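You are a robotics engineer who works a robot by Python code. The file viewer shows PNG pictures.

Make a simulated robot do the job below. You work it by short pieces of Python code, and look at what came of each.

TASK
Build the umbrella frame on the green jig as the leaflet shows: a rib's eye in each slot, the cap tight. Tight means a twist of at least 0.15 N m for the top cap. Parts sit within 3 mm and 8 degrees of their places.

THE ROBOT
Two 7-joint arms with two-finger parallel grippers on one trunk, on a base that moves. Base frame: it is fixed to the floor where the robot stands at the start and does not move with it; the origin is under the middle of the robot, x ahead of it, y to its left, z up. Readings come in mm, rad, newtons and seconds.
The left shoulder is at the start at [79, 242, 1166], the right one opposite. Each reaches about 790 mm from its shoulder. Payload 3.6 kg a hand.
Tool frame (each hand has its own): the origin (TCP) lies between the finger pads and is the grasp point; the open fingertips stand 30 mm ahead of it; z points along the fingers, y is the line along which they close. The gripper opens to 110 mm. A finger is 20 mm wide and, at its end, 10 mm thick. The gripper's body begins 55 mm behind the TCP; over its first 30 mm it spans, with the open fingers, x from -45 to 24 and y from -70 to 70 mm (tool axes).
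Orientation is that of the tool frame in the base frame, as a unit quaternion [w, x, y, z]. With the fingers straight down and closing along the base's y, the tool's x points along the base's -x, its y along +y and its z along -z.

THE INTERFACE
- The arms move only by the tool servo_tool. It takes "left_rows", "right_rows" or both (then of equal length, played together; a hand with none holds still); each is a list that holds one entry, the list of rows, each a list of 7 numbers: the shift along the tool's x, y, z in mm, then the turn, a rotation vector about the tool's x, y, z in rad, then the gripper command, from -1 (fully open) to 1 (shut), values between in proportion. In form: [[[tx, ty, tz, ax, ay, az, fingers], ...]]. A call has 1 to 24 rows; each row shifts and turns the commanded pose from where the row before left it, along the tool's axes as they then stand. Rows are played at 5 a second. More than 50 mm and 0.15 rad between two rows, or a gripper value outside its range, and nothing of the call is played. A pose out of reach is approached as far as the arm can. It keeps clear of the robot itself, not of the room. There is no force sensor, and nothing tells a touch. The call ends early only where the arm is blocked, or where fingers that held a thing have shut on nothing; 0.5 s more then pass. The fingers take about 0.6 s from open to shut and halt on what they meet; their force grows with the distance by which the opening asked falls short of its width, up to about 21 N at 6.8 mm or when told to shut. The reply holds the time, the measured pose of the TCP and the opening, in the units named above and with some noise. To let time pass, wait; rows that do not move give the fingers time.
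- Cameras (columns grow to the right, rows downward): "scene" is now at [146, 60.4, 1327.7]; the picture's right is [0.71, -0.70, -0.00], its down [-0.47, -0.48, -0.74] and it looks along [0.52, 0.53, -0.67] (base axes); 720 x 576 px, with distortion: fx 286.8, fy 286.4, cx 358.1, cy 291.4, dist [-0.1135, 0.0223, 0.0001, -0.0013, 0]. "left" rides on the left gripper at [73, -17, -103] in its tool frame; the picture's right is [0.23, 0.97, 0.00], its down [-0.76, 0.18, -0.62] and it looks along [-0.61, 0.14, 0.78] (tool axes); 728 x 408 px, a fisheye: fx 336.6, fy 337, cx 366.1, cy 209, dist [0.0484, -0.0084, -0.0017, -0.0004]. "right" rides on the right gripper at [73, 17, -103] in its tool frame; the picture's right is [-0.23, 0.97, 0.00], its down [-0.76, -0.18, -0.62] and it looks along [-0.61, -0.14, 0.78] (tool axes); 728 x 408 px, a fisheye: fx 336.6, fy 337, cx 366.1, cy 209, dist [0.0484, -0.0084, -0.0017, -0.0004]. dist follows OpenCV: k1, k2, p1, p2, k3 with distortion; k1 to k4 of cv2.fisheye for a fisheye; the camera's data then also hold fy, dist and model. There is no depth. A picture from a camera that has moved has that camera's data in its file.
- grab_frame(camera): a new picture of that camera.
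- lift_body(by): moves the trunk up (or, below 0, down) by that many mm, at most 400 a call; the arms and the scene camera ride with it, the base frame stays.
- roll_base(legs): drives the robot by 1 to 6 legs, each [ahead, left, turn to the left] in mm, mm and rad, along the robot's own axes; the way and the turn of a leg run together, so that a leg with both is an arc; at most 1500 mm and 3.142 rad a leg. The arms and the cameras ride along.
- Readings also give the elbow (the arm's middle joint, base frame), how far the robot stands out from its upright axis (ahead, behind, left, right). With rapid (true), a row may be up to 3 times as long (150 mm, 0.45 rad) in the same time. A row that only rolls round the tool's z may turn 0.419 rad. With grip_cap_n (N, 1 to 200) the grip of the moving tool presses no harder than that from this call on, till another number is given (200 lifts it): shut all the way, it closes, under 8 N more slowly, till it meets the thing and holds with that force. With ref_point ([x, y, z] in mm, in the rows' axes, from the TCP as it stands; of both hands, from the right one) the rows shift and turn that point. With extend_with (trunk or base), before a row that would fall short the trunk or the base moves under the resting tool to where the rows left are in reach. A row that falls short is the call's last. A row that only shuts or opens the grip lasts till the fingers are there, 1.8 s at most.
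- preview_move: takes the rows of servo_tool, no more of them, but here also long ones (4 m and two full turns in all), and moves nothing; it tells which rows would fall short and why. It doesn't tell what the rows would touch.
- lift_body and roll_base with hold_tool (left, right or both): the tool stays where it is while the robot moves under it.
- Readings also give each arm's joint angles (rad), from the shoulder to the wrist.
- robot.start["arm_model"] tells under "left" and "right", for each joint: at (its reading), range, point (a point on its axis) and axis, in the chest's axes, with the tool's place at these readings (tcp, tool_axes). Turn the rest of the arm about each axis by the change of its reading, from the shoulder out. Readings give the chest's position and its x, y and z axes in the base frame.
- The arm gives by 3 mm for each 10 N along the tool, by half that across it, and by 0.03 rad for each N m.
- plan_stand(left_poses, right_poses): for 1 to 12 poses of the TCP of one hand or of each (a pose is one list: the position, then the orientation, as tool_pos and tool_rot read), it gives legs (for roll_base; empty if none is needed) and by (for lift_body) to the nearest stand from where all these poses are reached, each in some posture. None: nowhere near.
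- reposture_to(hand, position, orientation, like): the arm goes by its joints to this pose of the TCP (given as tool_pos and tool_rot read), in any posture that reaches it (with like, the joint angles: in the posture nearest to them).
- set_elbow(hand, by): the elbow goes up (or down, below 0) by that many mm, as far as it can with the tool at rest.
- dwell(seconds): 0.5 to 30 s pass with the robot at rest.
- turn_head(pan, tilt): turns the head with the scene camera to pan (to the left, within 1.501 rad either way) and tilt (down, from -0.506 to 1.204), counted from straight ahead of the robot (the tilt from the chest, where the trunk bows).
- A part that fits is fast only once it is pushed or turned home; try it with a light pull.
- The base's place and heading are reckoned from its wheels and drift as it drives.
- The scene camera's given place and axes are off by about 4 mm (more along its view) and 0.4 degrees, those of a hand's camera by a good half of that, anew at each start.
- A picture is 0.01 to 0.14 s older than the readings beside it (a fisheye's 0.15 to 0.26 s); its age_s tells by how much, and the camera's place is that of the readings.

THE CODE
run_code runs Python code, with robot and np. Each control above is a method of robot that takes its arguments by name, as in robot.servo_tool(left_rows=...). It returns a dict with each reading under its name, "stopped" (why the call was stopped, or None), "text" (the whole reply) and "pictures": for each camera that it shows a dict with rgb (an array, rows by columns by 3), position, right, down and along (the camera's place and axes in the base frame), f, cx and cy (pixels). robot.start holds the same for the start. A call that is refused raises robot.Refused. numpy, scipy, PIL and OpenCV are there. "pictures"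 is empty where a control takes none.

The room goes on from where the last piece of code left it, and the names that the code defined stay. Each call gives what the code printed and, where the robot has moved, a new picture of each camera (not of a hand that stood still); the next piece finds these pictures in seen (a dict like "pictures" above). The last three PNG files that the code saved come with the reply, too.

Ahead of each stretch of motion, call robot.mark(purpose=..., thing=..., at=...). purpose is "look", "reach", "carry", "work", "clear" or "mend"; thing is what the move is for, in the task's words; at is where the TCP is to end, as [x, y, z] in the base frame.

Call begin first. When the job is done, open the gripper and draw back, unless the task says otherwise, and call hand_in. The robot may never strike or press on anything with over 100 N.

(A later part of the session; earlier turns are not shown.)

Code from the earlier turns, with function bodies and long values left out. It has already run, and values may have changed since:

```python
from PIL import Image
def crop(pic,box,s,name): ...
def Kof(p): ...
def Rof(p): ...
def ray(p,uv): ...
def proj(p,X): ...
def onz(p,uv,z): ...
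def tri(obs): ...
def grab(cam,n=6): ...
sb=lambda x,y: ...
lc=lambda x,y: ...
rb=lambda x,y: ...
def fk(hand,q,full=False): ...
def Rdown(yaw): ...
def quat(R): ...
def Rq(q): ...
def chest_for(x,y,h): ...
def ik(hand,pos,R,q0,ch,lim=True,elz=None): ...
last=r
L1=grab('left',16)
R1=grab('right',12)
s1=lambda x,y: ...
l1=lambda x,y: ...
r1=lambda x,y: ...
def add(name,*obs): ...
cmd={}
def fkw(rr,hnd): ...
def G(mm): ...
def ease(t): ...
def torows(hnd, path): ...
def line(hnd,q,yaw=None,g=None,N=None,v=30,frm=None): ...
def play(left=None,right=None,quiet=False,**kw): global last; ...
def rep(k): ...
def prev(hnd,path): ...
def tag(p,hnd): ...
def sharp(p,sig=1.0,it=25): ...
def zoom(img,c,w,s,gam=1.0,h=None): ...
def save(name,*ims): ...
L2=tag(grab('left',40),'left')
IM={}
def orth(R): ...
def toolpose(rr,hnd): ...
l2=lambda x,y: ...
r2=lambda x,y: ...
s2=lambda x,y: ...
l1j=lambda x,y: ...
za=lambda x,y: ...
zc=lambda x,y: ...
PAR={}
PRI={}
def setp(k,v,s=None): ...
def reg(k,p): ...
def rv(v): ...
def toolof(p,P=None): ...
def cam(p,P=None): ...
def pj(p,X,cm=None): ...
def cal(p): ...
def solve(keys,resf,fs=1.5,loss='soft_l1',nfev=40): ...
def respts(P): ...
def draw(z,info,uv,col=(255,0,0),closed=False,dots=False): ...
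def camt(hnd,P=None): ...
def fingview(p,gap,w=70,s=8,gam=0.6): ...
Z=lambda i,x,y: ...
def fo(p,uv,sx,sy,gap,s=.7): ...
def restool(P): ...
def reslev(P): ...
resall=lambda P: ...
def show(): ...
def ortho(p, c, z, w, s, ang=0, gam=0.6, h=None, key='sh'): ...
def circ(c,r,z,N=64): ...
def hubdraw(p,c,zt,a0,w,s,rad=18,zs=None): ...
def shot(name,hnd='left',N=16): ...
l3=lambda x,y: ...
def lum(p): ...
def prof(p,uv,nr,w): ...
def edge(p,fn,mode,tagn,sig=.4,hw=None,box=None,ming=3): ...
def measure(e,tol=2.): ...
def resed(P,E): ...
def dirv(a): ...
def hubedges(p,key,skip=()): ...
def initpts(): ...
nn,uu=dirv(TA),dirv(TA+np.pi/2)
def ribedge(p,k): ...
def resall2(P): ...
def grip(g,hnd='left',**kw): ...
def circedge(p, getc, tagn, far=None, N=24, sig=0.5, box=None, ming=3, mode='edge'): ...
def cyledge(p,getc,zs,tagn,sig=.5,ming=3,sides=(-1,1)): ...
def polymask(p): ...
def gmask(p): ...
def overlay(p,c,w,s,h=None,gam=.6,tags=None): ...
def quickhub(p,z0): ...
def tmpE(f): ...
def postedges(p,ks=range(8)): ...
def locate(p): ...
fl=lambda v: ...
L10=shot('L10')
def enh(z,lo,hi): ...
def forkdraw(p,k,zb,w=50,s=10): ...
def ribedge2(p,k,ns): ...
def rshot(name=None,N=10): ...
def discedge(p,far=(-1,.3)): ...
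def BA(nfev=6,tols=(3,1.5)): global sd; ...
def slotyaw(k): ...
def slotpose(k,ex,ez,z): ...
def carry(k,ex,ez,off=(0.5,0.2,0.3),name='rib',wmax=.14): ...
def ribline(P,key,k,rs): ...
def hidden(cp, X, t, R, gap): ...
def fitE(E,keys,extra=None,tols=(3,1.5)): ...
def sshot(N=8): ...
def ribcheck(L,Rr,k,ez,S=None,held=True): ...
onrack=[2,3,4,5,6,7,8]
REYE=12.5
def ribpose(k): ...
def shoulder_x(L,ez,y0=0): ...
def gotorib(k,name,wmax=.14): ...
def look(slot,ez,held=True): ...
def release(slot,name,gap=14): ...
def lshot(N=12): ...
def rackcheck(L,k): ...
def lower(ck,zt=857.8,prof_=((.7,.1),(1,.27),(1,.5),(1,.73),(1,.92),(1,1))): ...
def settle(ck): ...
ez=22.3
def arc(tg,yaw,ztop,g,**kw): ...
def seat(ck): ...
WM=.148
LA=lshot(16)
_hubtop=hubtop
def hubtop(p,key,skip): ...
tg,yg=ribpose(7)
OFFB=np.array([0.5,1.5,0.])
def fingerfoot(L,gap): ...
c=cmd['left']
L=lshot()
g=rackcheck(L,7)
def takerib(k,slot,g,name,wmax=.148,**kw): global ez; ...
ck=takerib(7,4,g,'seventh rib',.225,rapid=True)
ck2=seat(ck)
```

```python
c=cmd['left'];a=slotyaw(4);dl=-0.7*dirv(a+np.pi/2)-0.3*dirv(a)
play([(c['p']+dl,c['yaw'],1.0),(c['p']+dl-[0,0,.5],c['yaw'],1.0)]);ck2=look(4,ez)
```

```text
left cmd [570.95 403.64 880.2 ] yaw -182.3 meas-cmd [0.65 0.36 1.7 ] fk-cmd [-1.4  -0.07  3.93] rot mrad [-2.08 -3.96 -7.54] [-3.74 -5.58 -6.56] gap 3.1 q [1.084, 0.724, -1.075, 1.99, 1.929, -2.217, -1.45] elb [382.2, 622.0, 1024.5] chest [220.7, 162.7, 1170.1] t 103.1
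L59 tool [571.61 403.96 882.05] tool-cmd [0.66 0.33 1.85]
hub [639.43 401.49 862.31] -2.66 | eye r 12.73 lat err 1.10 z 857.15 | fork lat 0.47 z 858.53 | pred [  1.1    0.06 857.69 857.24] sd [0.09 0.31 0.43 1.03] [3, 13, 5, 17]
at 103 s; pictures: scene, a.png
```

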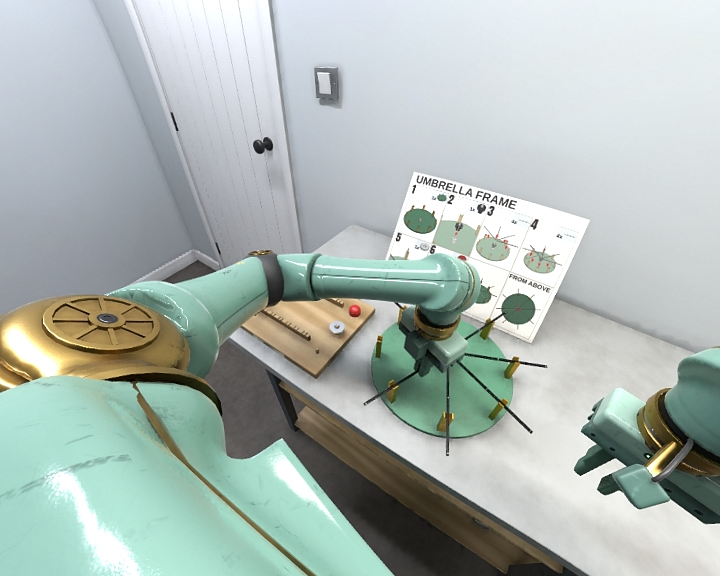

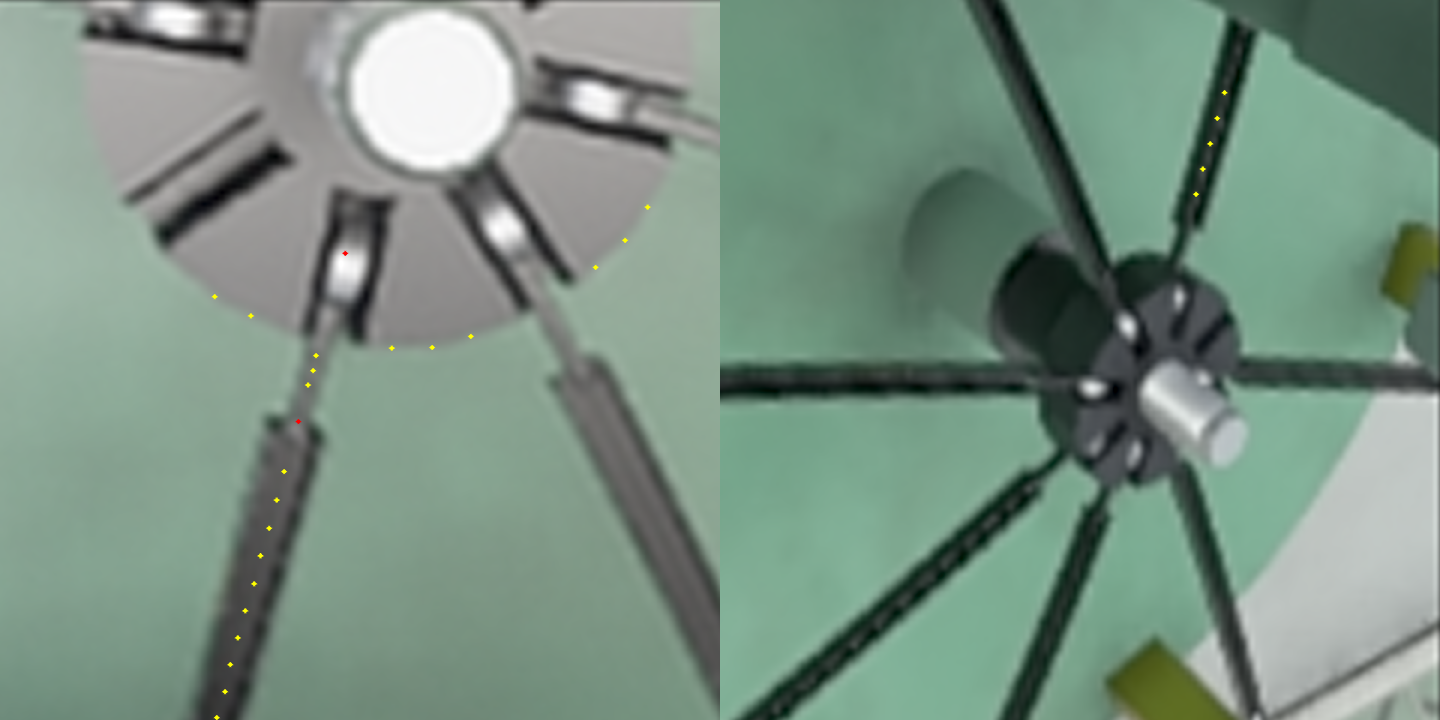

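```python
def hubangle(L):
    best=None
    for da in(-4,-2,0,2,4):
        setp('hubq',[*PAR['jig'][:2],862.3,PAR['jig'][2]+np.radians(da)],[1,1,.05,.05]);E=tmpE(lambda:_hubtop(L,'hubq',[]));fitE(E,['hubq'],tols=(2.5,1.5))
        sc=(np.abs(resed(PAR,E))<1).sum()
        if best is None or sc>best[0]: best=(sc,PAR['hubq'].copy())
    PAR.pop('hubq');PRI.pop('hubq');print('hub search',best[0],best[1][:2],np.degrees(best[1][3]).round(2));PAR['hub']=best[1]
def look(slot,ez,held=True):
    L=lshot();locate(L);hubangle(L);return ribcheck(L,rshot(),slot,ez,sshot(),held)
look(4,ez)
c=cmd['left'];play([(c['p']-0.6*dirv(a+np.pi/2)-.2*dirv(a)+[0,0,.3],c['yaw']+.005,1.0)]);look(4,ez)
release(4,'seventh rib');save('c.png',np.array(Image.open('a.png')))
PAR['Xeye6']=PAR['Xeye6']+(785.8-PAR['Xeye6']@nn)*nn
tg,yg=ribpose(6);print(tg,np.degrees(yg));print(prev('left',arc(tg,yg,925,G(14))))
```

```text
L60 tool [571.61 403.96 882.06] tool-cmd [0.66 0.32 1.86]
hub search 19 [639.65 401.51] 0.96
L60 tool [571.62 403.93 881.99] tool-cmd [0.67 0.3  1.79]
hub [639.67 401.49 862.32] 0.96 | eye r 12.87 lat err 0.33 z 857.15 | fork lat 0.39 z 858.52 | pred [  1.13   0.08 857.63 857.18] sd [0.09 0.32 0.43 1.03] [3, 13, 5, 18]
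left cmd [571.18 404.23 880.5 ] yaw -182.0 meas-cmd [ 0.42 -0.33  1.4 ] fk-cmd [-1.75 -0.65  3.63] rot mrad [-4.07 -3.93 -8.55] [-3.78 -5.59 -8.45] gap 3.1 q [1.084, 0.724, -1.075, 1.99, 1.929, -2.217, -1.447] elb [383.6, 622.0, 1025.0] chest [220.6, 162.7, 1170.1] t 103.5
L61 tool [571.68 404.19 881.94] tool-cmd [ 0.5  -0.03  1.44]
hub search 20 [639.76 401.98] 1.13
L61 tool [571.68 404.19 881.89] tool-cmd [ 0.5  -0.03  1.39]
hub [639.75 402.02 862.31] 1.18 | eye r 12.93 lat err 0.41 z 857.11 | fork lat 0.35 z 858.06 | pred [  0.77   0.01 857.53 857.07] sd [0.09 0.31 0.42 1.02] [3, 13, 5, 18]
L62 tool [572.3  403.86 880.31] tool-cmd [ 1.12 -0.36 -0.19]
hub search 19 [639.84 401.84] 1.19
L62 tool [572.3  403.86 880.3 ] tool-cmd [ 1.12 -0.37 -0.2 ]
hub [639.84 401.84 862.32] 1.18 | eye r 12.93 lat err 0.35 z 857.16 | fork lat 0.63 z 858.75 | pred [  0.85   0.31 855.46 856.09] sd [0.09 0.3  0.42 1.03] [3, 14, 5, 18]
[487.29 789.13 858.16] -159.8
every row is in reach
at 104 s; pictures: scene, left, a.png, c.png
```

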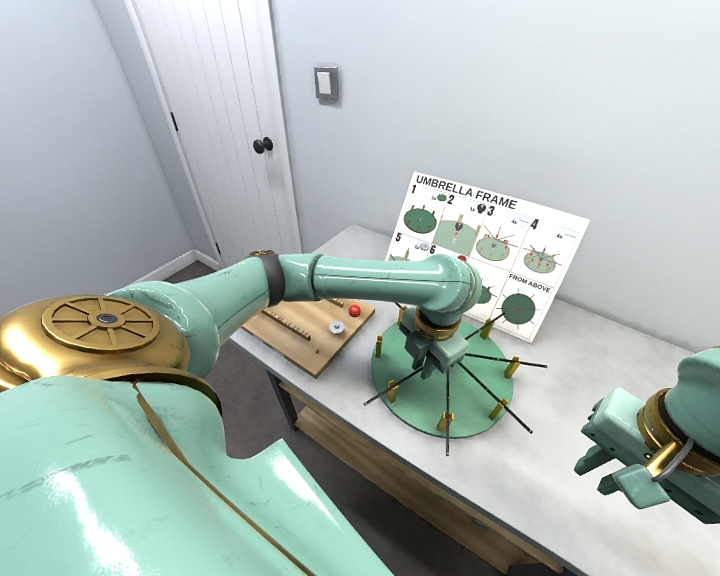

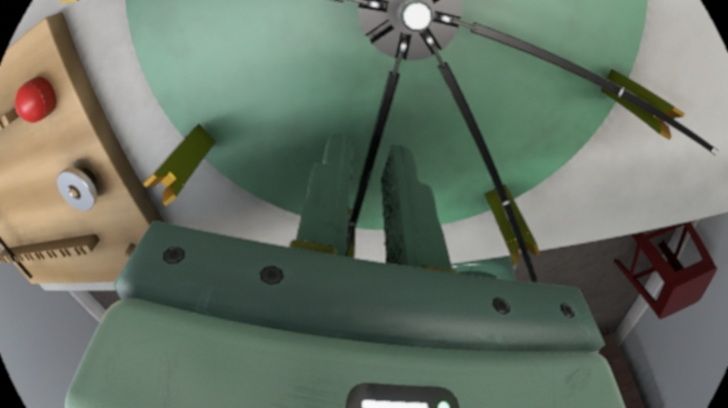

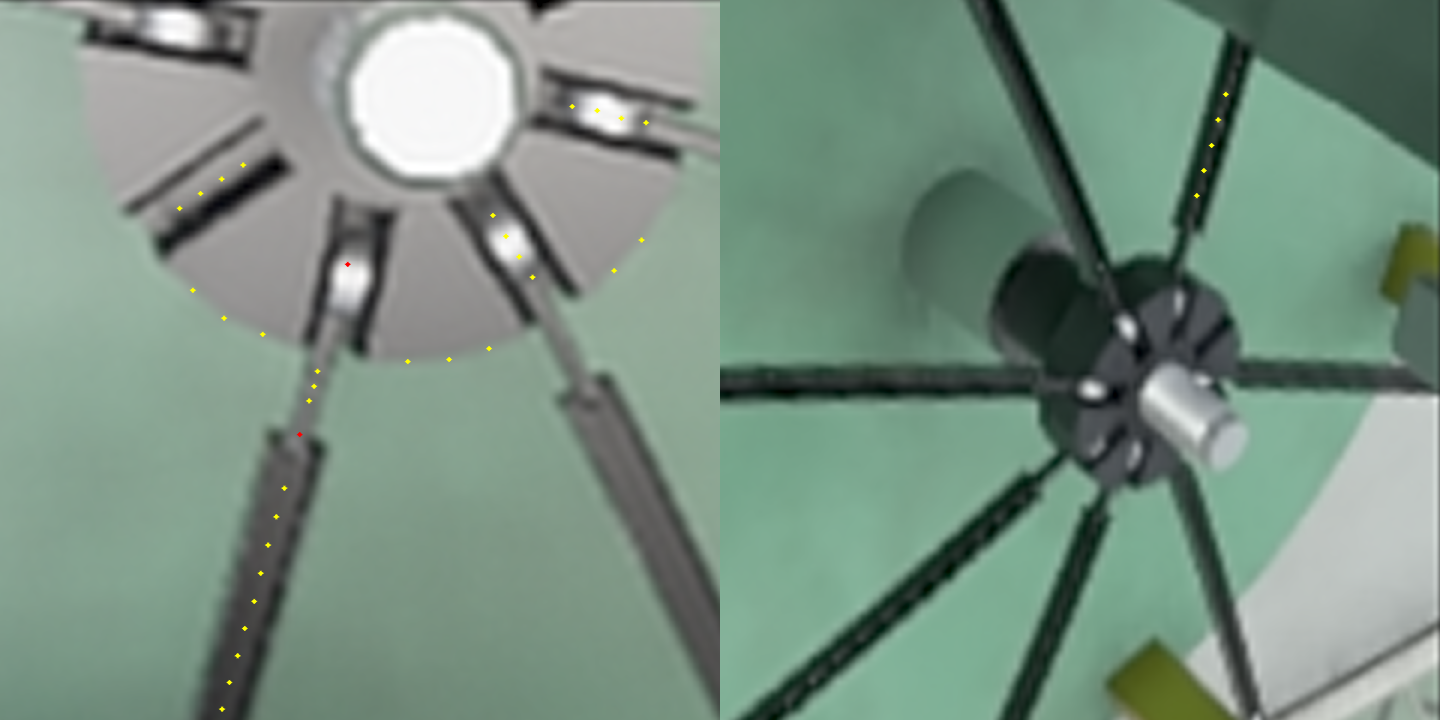

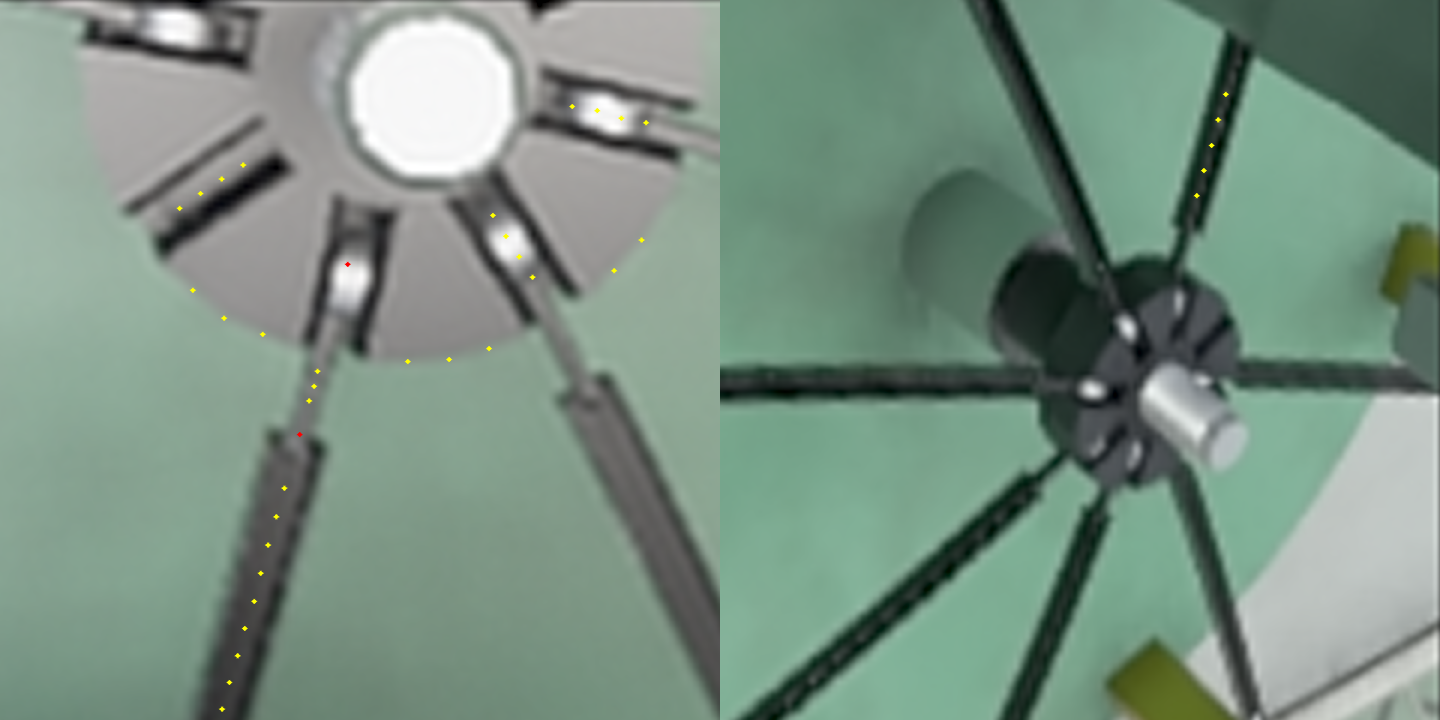

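```python
q=cal(L1);print('far rail top',onz(q,[l1(500,816),l1(500,843),l1(592,820),l1(592,846)],832.2)@nn,'near rail',onz(q,[l1(480,347),l1(477,382)],832.2)@nn)
assert onz(q,l1(500,816),832.2)@nn>742
OFFB=np.array([0.3,0.8,0.4])
g=gotorib(6,'eighth rib',.148)
```

```text
far rail top [748.2  756.65 748.34 756.56] near rail [623.99 632.26]
left cmd [486.99 788.33 857.76] yaw -159.8 meas-cmd [ 1.91 -0.73 -0.46] fk-cmd [ 0.76 -0.32  1.45] rot mrad [-4.64  3.24 -4.83] [-4.69  1.76 -5.  ] gap 13.9 q [0.703, 1.391, -0.738, 1.428, 1.934, -1.628, -2.477] elb [216.8, 710.6, 1112.2] chest [221.1, 163.0, 1169.8] t 108.0
tool-cmd [1.   0.79 0.26] rib in tool [-0.56 -0.31 23.86] rot [-4.04  2.76 -4.61] rms 0.28
at 108 s; pictures: scene, left, b.png
```

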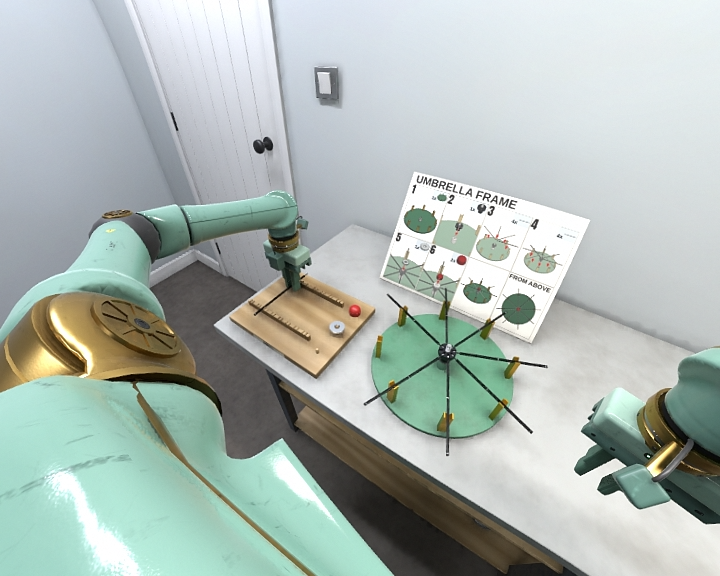

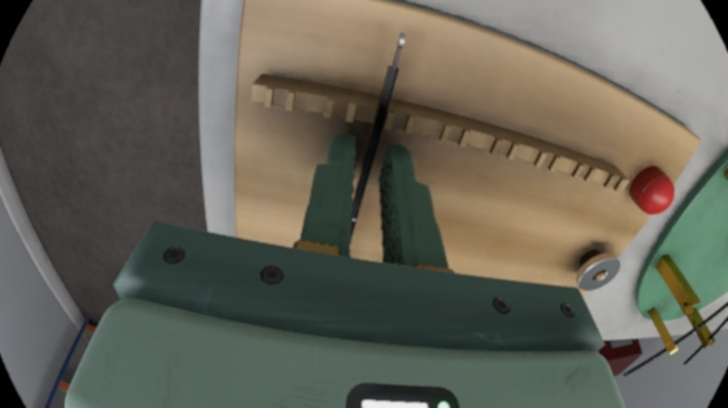

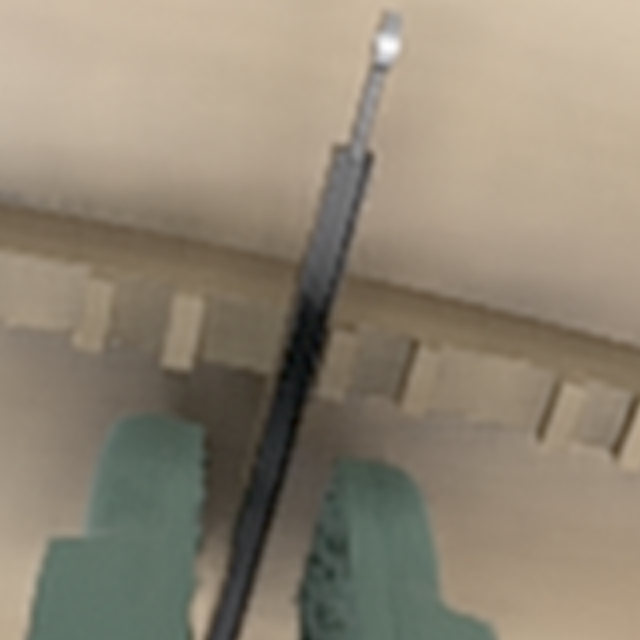

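```python
ck=takerib(6,3,g,'eighth rib')
```

```text
gap 3.0
tool-cmd [ 1.47 -0.65  0.67] rib in tool [-0.52 -1.78 24.27] rot [-1.84  2.71 -3.09] rms 0.36
eye x 55.500000000000114 ez 24.26792713945491
every row is in reach 16
left cmd [593.52 451.62 892.57] yaw -227.3 meas-cmd [0.58 0.38 0.53] fk-cmd [-0.78  0.29  2.46] rot mrad [-5.27 -2.06 -4.24] [-5.35 -0.73 -1.25] gap 3.0 q [1.051, 0.763, -0.939, 1.888, 1.974, -2.279, -2.372] elb [376.0, 630.3, 1026.7] chest [221.1, 162.8, 1169.8] t 112.1
L65 tool [594.67 450.89 894.69] tool-cmd [ 1.14 -0.73  2.13]
hub search 20 [639.65 401.79] 0.89
L65 tool [594.78 450.85 894.75] tool-cmd [ 1.25 -0.77  2.18]
hub [639.71 401.71 862.31] 0.86 | eye r 10.90 lat err -0.52 z 871.72 | fork lat -0.05 z 869.84 | pred [  0.13  -0.37 870.78 870.1 ] sd [0.1  0.37 0.36 0.82] [3, 12, 6, 8]
at 112 s; pictures: scene, left, a.png
```

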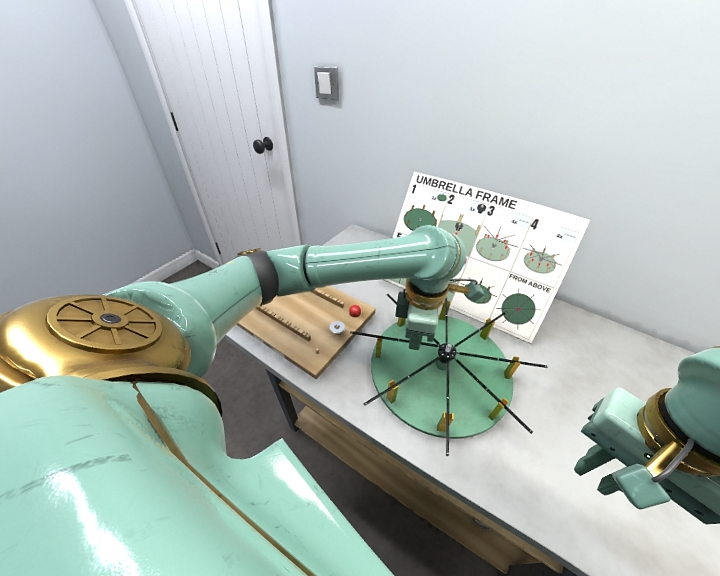

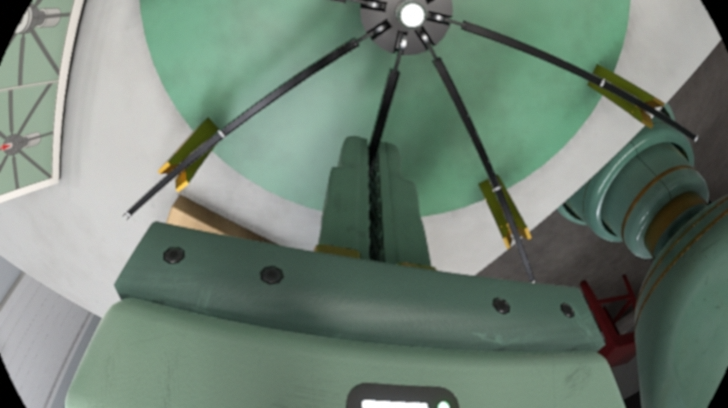

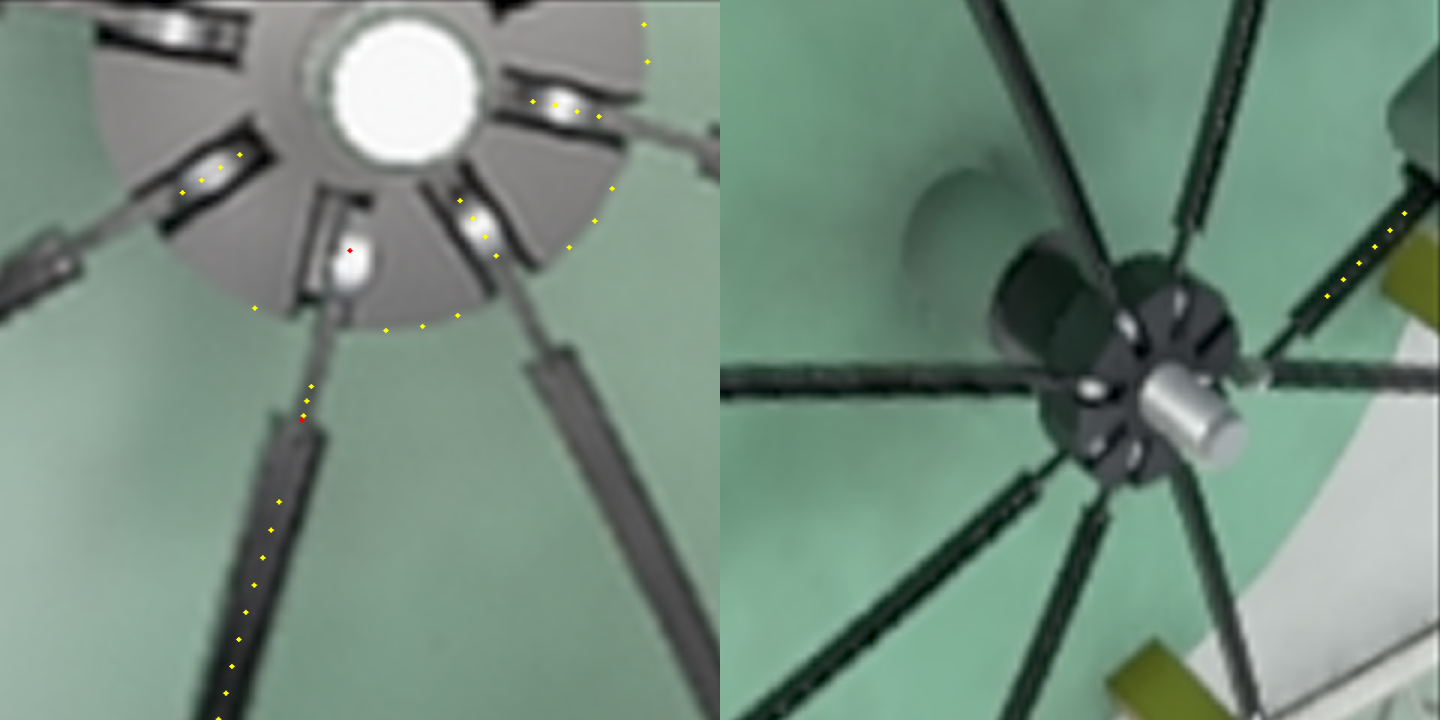

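```python
ck['lat']*=.6;ck['flat']=ck['lat'];ck['re']=REYE+(ck['re']-REYE)*.8;ck['z']=871.0
lower(ck,866.3,((.6,.4),(1,1)));ck=look(3,ez)
assert abs(ck['lat'])<1.1 and abs(ck['re']-REYE)<1.5
ck['lat']*=.4;ck['flat']=ck['lat'];ck['re']=REYE+(ck['re']-REYE)*.6
lower(ck,prof_=((1,.15),(1,.42),(1,.7),(1,.92),(1,1)));ck2=look(3,ez)
```

```text
left cmd [592.43 452.34 887.87] yaw -227.3 meas-cmd [-0.53 -1.04 -0.17] fk-cmd [-0.3  -1.05  1.3 ] rot mrad [-3.44 -2.86 -4.24] [-5.2  -2.03 -4.59] gap 3.0 q [1.033, 0.759, -0.934, 1.887, 1.951, -2.269, -2.386] elb [371.5, 628.9, 1022.5] chest [221.2, 162.9, 1169.7] t 112.9
L66 tool [593.63 451.25 889.01] tool-cmd [ 1.21 -1.09  1.14]
hub search 17 [639.51 401.6 ] 0.9
L66 tool [593.8  451.2  889.12] tool-cmd [ 1.38 -1.15  1.25]
hub [639.62 401.5  862.31] 0.85 | eye r 11.79 lat err -0.28 z 866.31 | fork lat 0.30 z 864.40 | pred [  0.61  -0.03 865.13 864.51] sd [0.1  0.34 0.37 0.81] [3, 13, 6, 8]
left cmd [592.06 452.58 879.36] yaw -227.3 meas-cmd [-0.06 -0.88  2.14] fk-cmd [-0.34  0.03  3.39] rot mrad [-1.83  0.8  -2.41] [-0.83  1.42 -3.57] gap 3.0 q [1.019, 0.756, -0.934, 1.878, 1.93, -2.26, -2.4] elb [368.9, 628.1, 1019.5] chest [220.9, 162.9, 1169.8] t 114.2
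L67 tool [593.71 452.18 881.5 ] tool-cmd [ 1.66 -0.4   2.14]
hub search 18 [639.44 401.83] -2.06
L67 tool [594.   452.1  881.61] tool-cmd [ 1.95 -0.49  2.25]
hub [639.62 401.67 862.31] -2.11 | eye r 12.27 lat err -0.36 z 858.25 | fork lat -0.22 z 857.95 | pred [ -0.2   -0.72 857.37 857.3 ] sd [0.1  0.35 0.37 0.81] [3, 13, 7, 8]
at 114 s; pictures: scene, left, a.png
```

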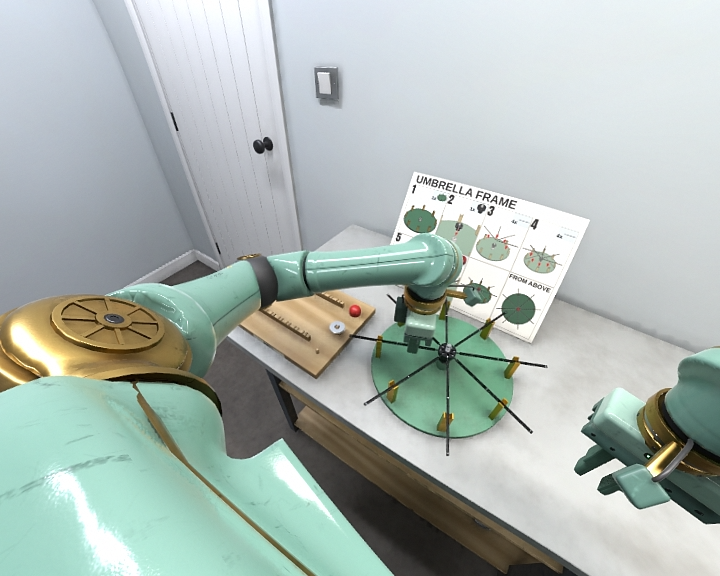

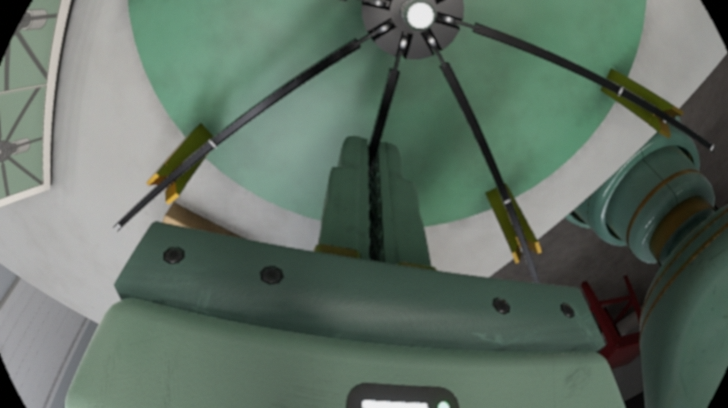

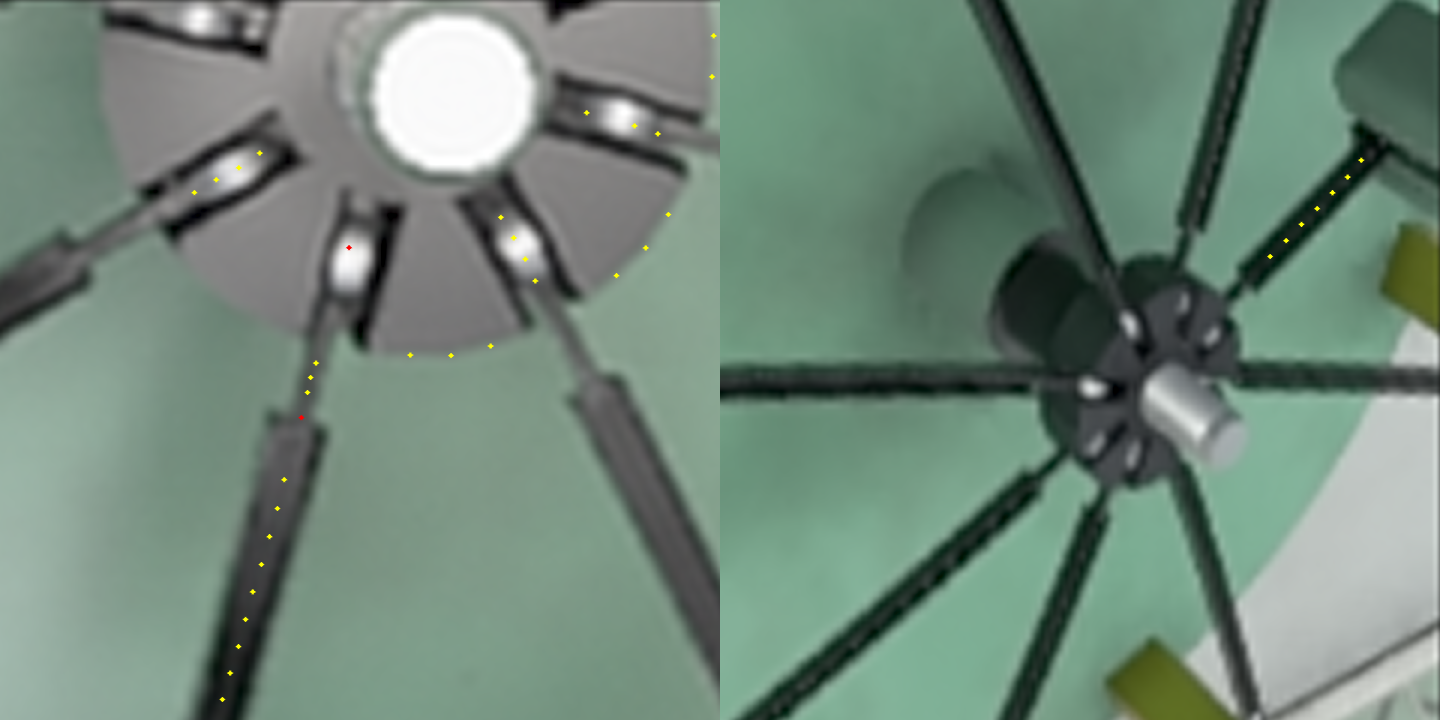

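```python
release(3,'eighth rib')
setp('wash',[*PAR['Xwasher'],17.3]);setp('hole',[6.2])
E=tmpE(lambda:[circedge(p,lambda P:P['wash'],'wash',(-1,1),N=24,ming=1.5) for p in(L1,L2,L10,R1)])
s=fitE(E,['wash']);print(PAR['wash'],s['wash'],np.sqrt(np.mean(resed(PAR,E)**2)))
out=[]
for p,w in((L10,90),(L2,66),(R1,40)):
    W=PAR['wash'];z,i=zoom(p.get('sh',p['rgb']),pj(p,W[:3]-[0,0,4])[0],w,480/w,.8);draw(z,i,pj(p,circ(W,W[3],W[2],32)),dots=True);draw(z,i,pj(p,circ(W,W[3],W[2]-5,32)),(0,0,255),dots=True);draw(z,i,pj(p,circ(W,6,W[2],16)),dots=True);out.append(z)
save('b.png',*out)
out=[]
for p,w in((L2,50),(L1,36),(R1,32),(LA,56)):
    W=PAR['Xcapc'];z,i=zoom(p.get('sh',p['rgb']),pj(p,W)[0],w,380/w,.8);draw(z,i,pj(p,circ(W,14,816,32)),(0,0,255),dots=True);draw(z,i,pj(p,circ(W,14,828,32)),(0,255,255),dots=True);out.append(z)
save('c.png',*out)
```

```text
L68 tool [593.87 452.59 879.63] tool-cmd [1.81 0.01 0.27]
hub search 18 [639.73 401.78] -2.09
L68 tool [593.93 452.6  879.57] tool-cmd [1.87 0.02 0.21]
hub [639.75 401.78 862.31] -2.06 | eye r 12.28 lat err -0.10 z 857.41 | fork lat 0.04 z 858.16 | pred [ -0.47  -1.03 855.21 855.42] sd [0.1  0.33 0.37 0.8 ] [3, 14, 7, 8]
[506.41 602.62 834.21  16.99] [0.19 0.1  0.25 0.06] 0.8538237845362225
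at 115 s; pictures: scene, left, a.png, b.png, c.png
```

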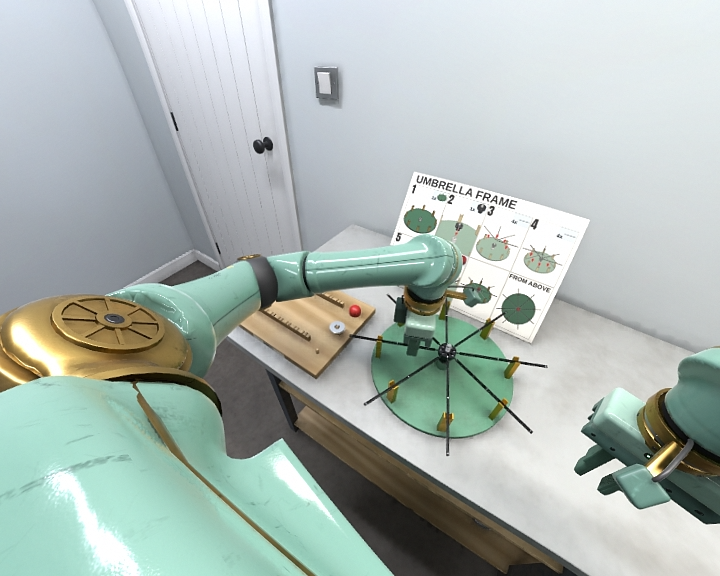

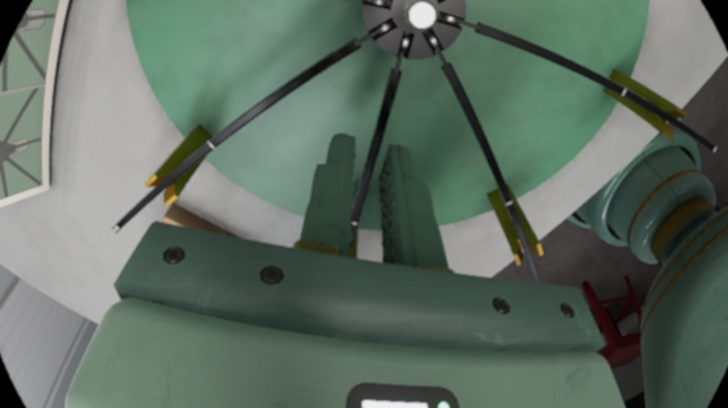

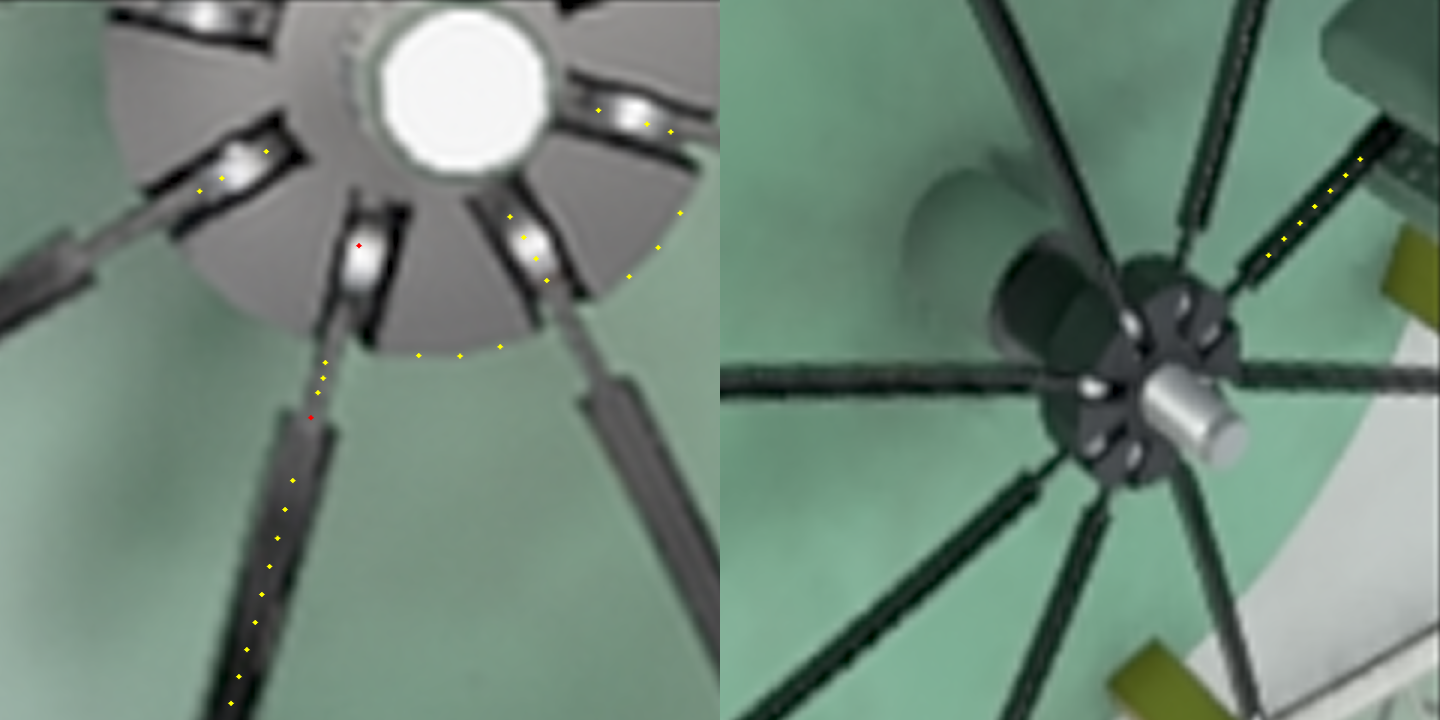

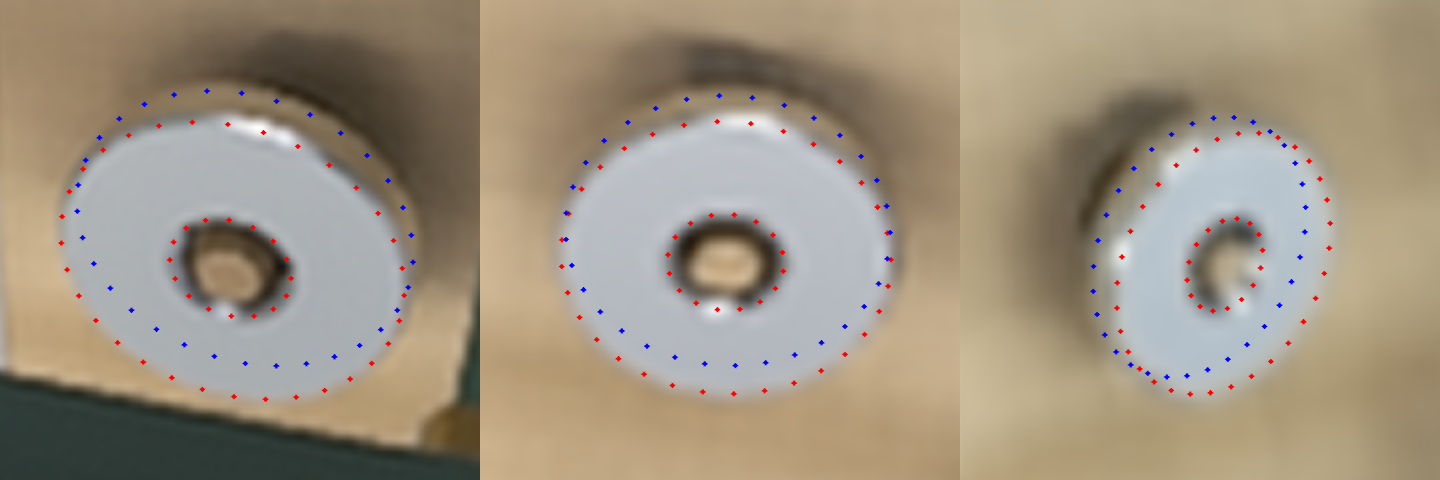

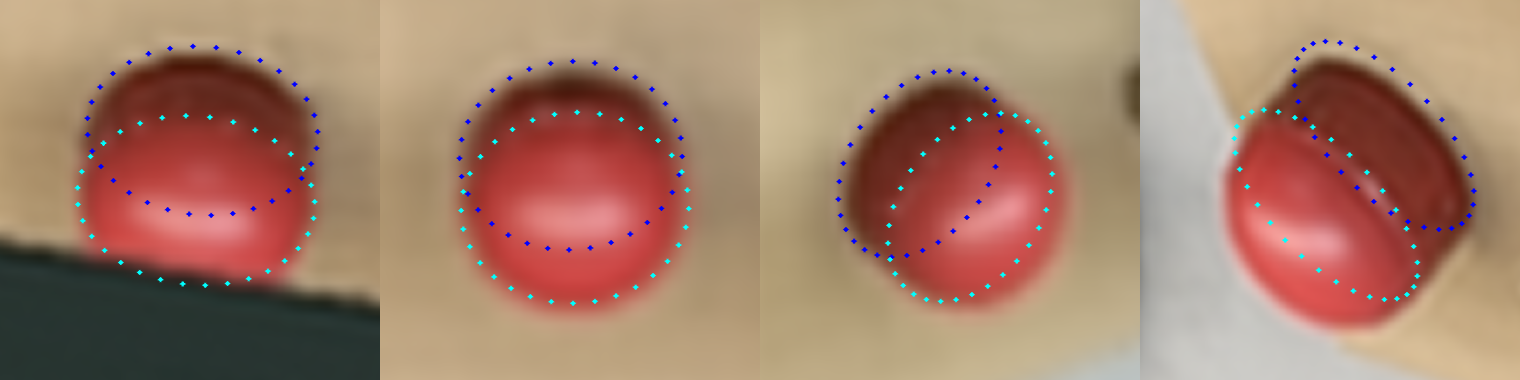

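```python
W=PAR['wash'].copy();tg=np.array([W[0],W[1],857.4]);yg=np.radians(-145)
robot.mark(purpose='reach',thing='washer',at=fl(tg))
path=arc(tg-[0.8,0.3,0.3],yg,922,None,up=20,dn=30,wmax=.148,gfn=lambda s:G(14) if s<.05 else G(48));print(prev('left',path),len(path))
play(path)
def washcheck(L,others=(),z0=None,xy=None):
    setp('wq',[*(xy if xy is not None else W[:2]),z0 or W[2]],[3,3,3])
    E=tmpE(lambda:[circedge(p,lambda P:[*P['wq'],17.1],'wq',(-1,1),N=32,ming=1.5) for p in(L,*others)]);s=fitE(E,['wq'],tols=(5,3,1.5));w=PAR.pop('wq');PRI.pop('wq')
    t,R=toolof(L);print('washer',w,s['wq'],'in tool',R.T@(w-t))
    z,i=zoom(L['sh'],(366,150),150,5,.8)
    for e in E[:1]: draw(z,i,e['m'][e['ok']],(255,255,0),dots=True)
    draw(z,i,pj(L,circ(w,17.1,w[2])),closed=True);draw(z,i,pj(L,circ(w,6,w[2])),closed=True);return w,R.T@(w-t),z
L=lshot();locate(L);IM.pop(L['name']);w,gw,z=washcheck(L);save('a.png',z)
```

```text
every row is in reach 18
left cmd [505.61 602.32 857.1 ] yaw -145.0 meas-cmd [ 1.29 -0.02 -1.2 ] fk-cmd [-0.29 -0.05  0.76] rot mrad [-1.31 -2.51 -7.84] [-2.7  -1.66 -7.  ] gap 48.0 q [0.873, 1.309, -0.977, 1.977, 1.808, -1.705, -1.541] elb [239.9, 707.0, 1096.1] chest [221.1, 162.9, 1169.8] t 118.9
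L69 tool [505.91 603.36 856.87] tool-cmd [ 0.3   1.03 -0.23]
washer [505.29 600.75 831.97] [0.17 0.19 0.4 ] in tool [-2.    1.72 24.9 ]
at 119 s; pictures: scene, left, a.png
```

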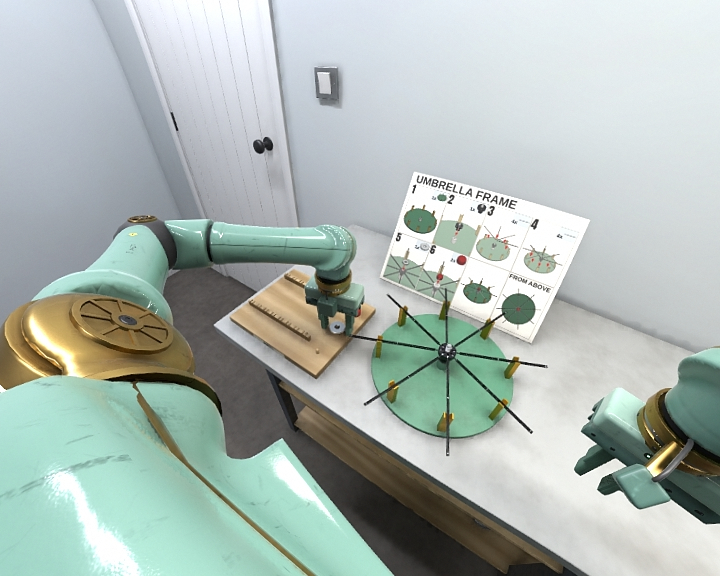

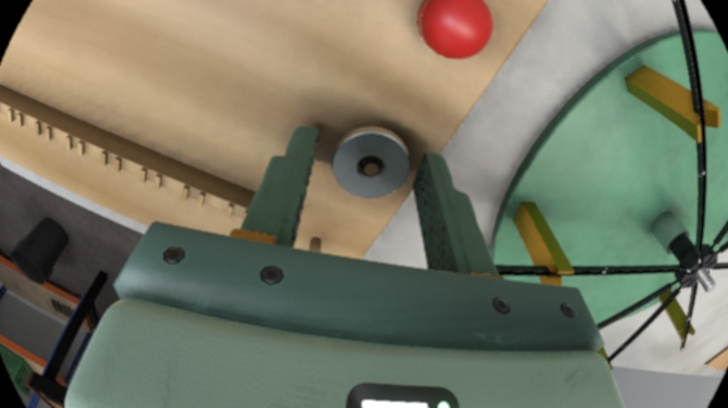

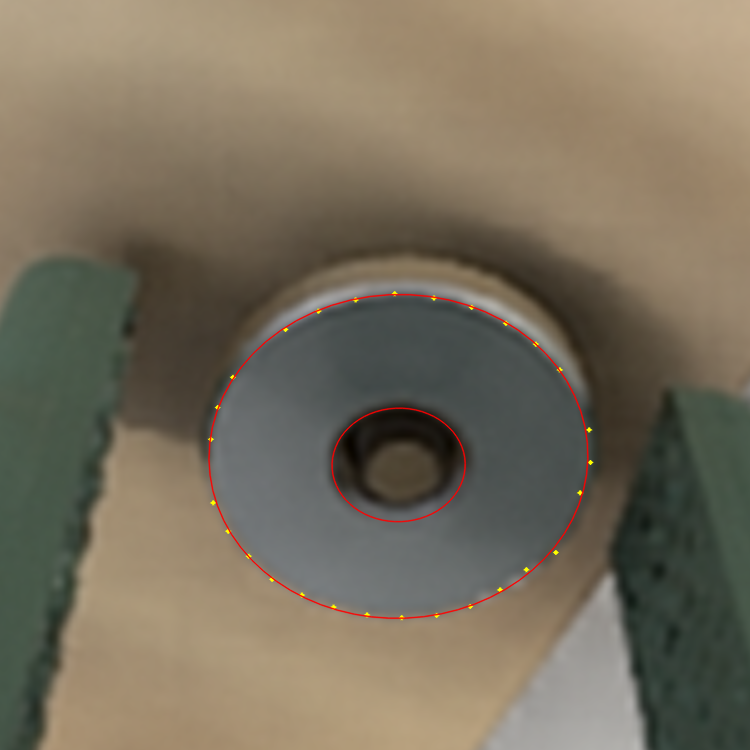

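```python
LW=L
grip(1.0);assert 32<last['left_finger_gap']<37
L=lshot();locate(L);IM.pop(L['name']);t,R=toolof(L);wz=t[2]-834.2;print('washer top in tool',wz)
tg=np.r_[PAR['hub'][:2],878.3+3.5+6+wz];yg=np.radians(-70)
robot.mark(purpose='carry',thing="washer over the hub's stud, onto the ribs' eyes",at=fl(tg-[0,0,19.5]))
path=arc(tg-[0.5,0.3,0.5],yg,926,1.0,up=25,dn=4,wmax=.148);print([q[0].round().tolist() for q in path]);play(path)
L=lshot(16);locate(L);IM.pop(L['name']);Rr=rshot();fitE(tmpE(lambda:(postedges(Rr),discedge(Rr))),['d_Rq'])
t,R=toolof(L);w,gw,z=washcheck(L,[Rr],t[2]-wz,t[:2])
save('a.png',z,zoom(Rr,(680,140),94,8,.7)[0])
```

```text
left cmd [505.61 602.32 857.1 ] yaw -145.0 meas-cmd [ 0.29  0.18 -1.5 ] fk-cmd [-0.74  0.46  1.2 ] rot mrad [-3.21 -3.11 -9.75] [-4.49 -0.44 -8.02] gap 32.9 q [0.873, 1.311, -0.976, 1.976, 1.812, -1.705, -1.545] elb [239.9, 707.0, 1096.1] chest [221.0, 162.9, 1169.8] t 119.7
L70 tool [506.84 603.6  856.73] tool-cmd [ 1.24  1.28 -0.37]
washer top in tool 22.531887512973753
[[506.0, 602.0, 864.0], [506.0, 602.0, 881.0], [506.0, 602.0, 902.0], [509.0, 597.0, 919.0], [520.0, 580.0, 926.0], [535.0, 558.0, 926.0], [550.0, 535.0, 926.0], [565.0, 513.0, 926.0], [580.0, 491.0, 926.0], [595.0, 468.0, 926.0], [610.0, 446.0, 926.0], [624.0, 424.0, 926.0], [636.0, 407.0, 926.0], [639.0, 401.0, 922.0], [639.0, 401.0, 915.0], [639.0, 401.0, 911.0], [639.0, 401.0, 910.0]]
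left cmd [639.23 401.48 909.83] yaw -70.0 meas-cmd [ 0.77 -0.88 -0.33] fk-cmd [-1.   -1.08  2.55] rot mrad [ 0.    0.   -6.44] [-0.65 -1.17 -4.8 ] gap 32.9 q [1.381, 0.635, -1.29, 1.709, 1.988, -2.054, 0.337] elb [430.8, 600.6, 1078.7] chest [221.1, 162.8, 1170.0] t 123.6
L71 tool [639.28 401.43 910.36] tool-cmd [ 0.04 -0.05  0.53]
washer [639.77 400.   887.9 ] [0.12 0.11 0.14] in tool [-1.51 -0.04 22.47]
at 124 s; pictures: scene, left, a.png
```

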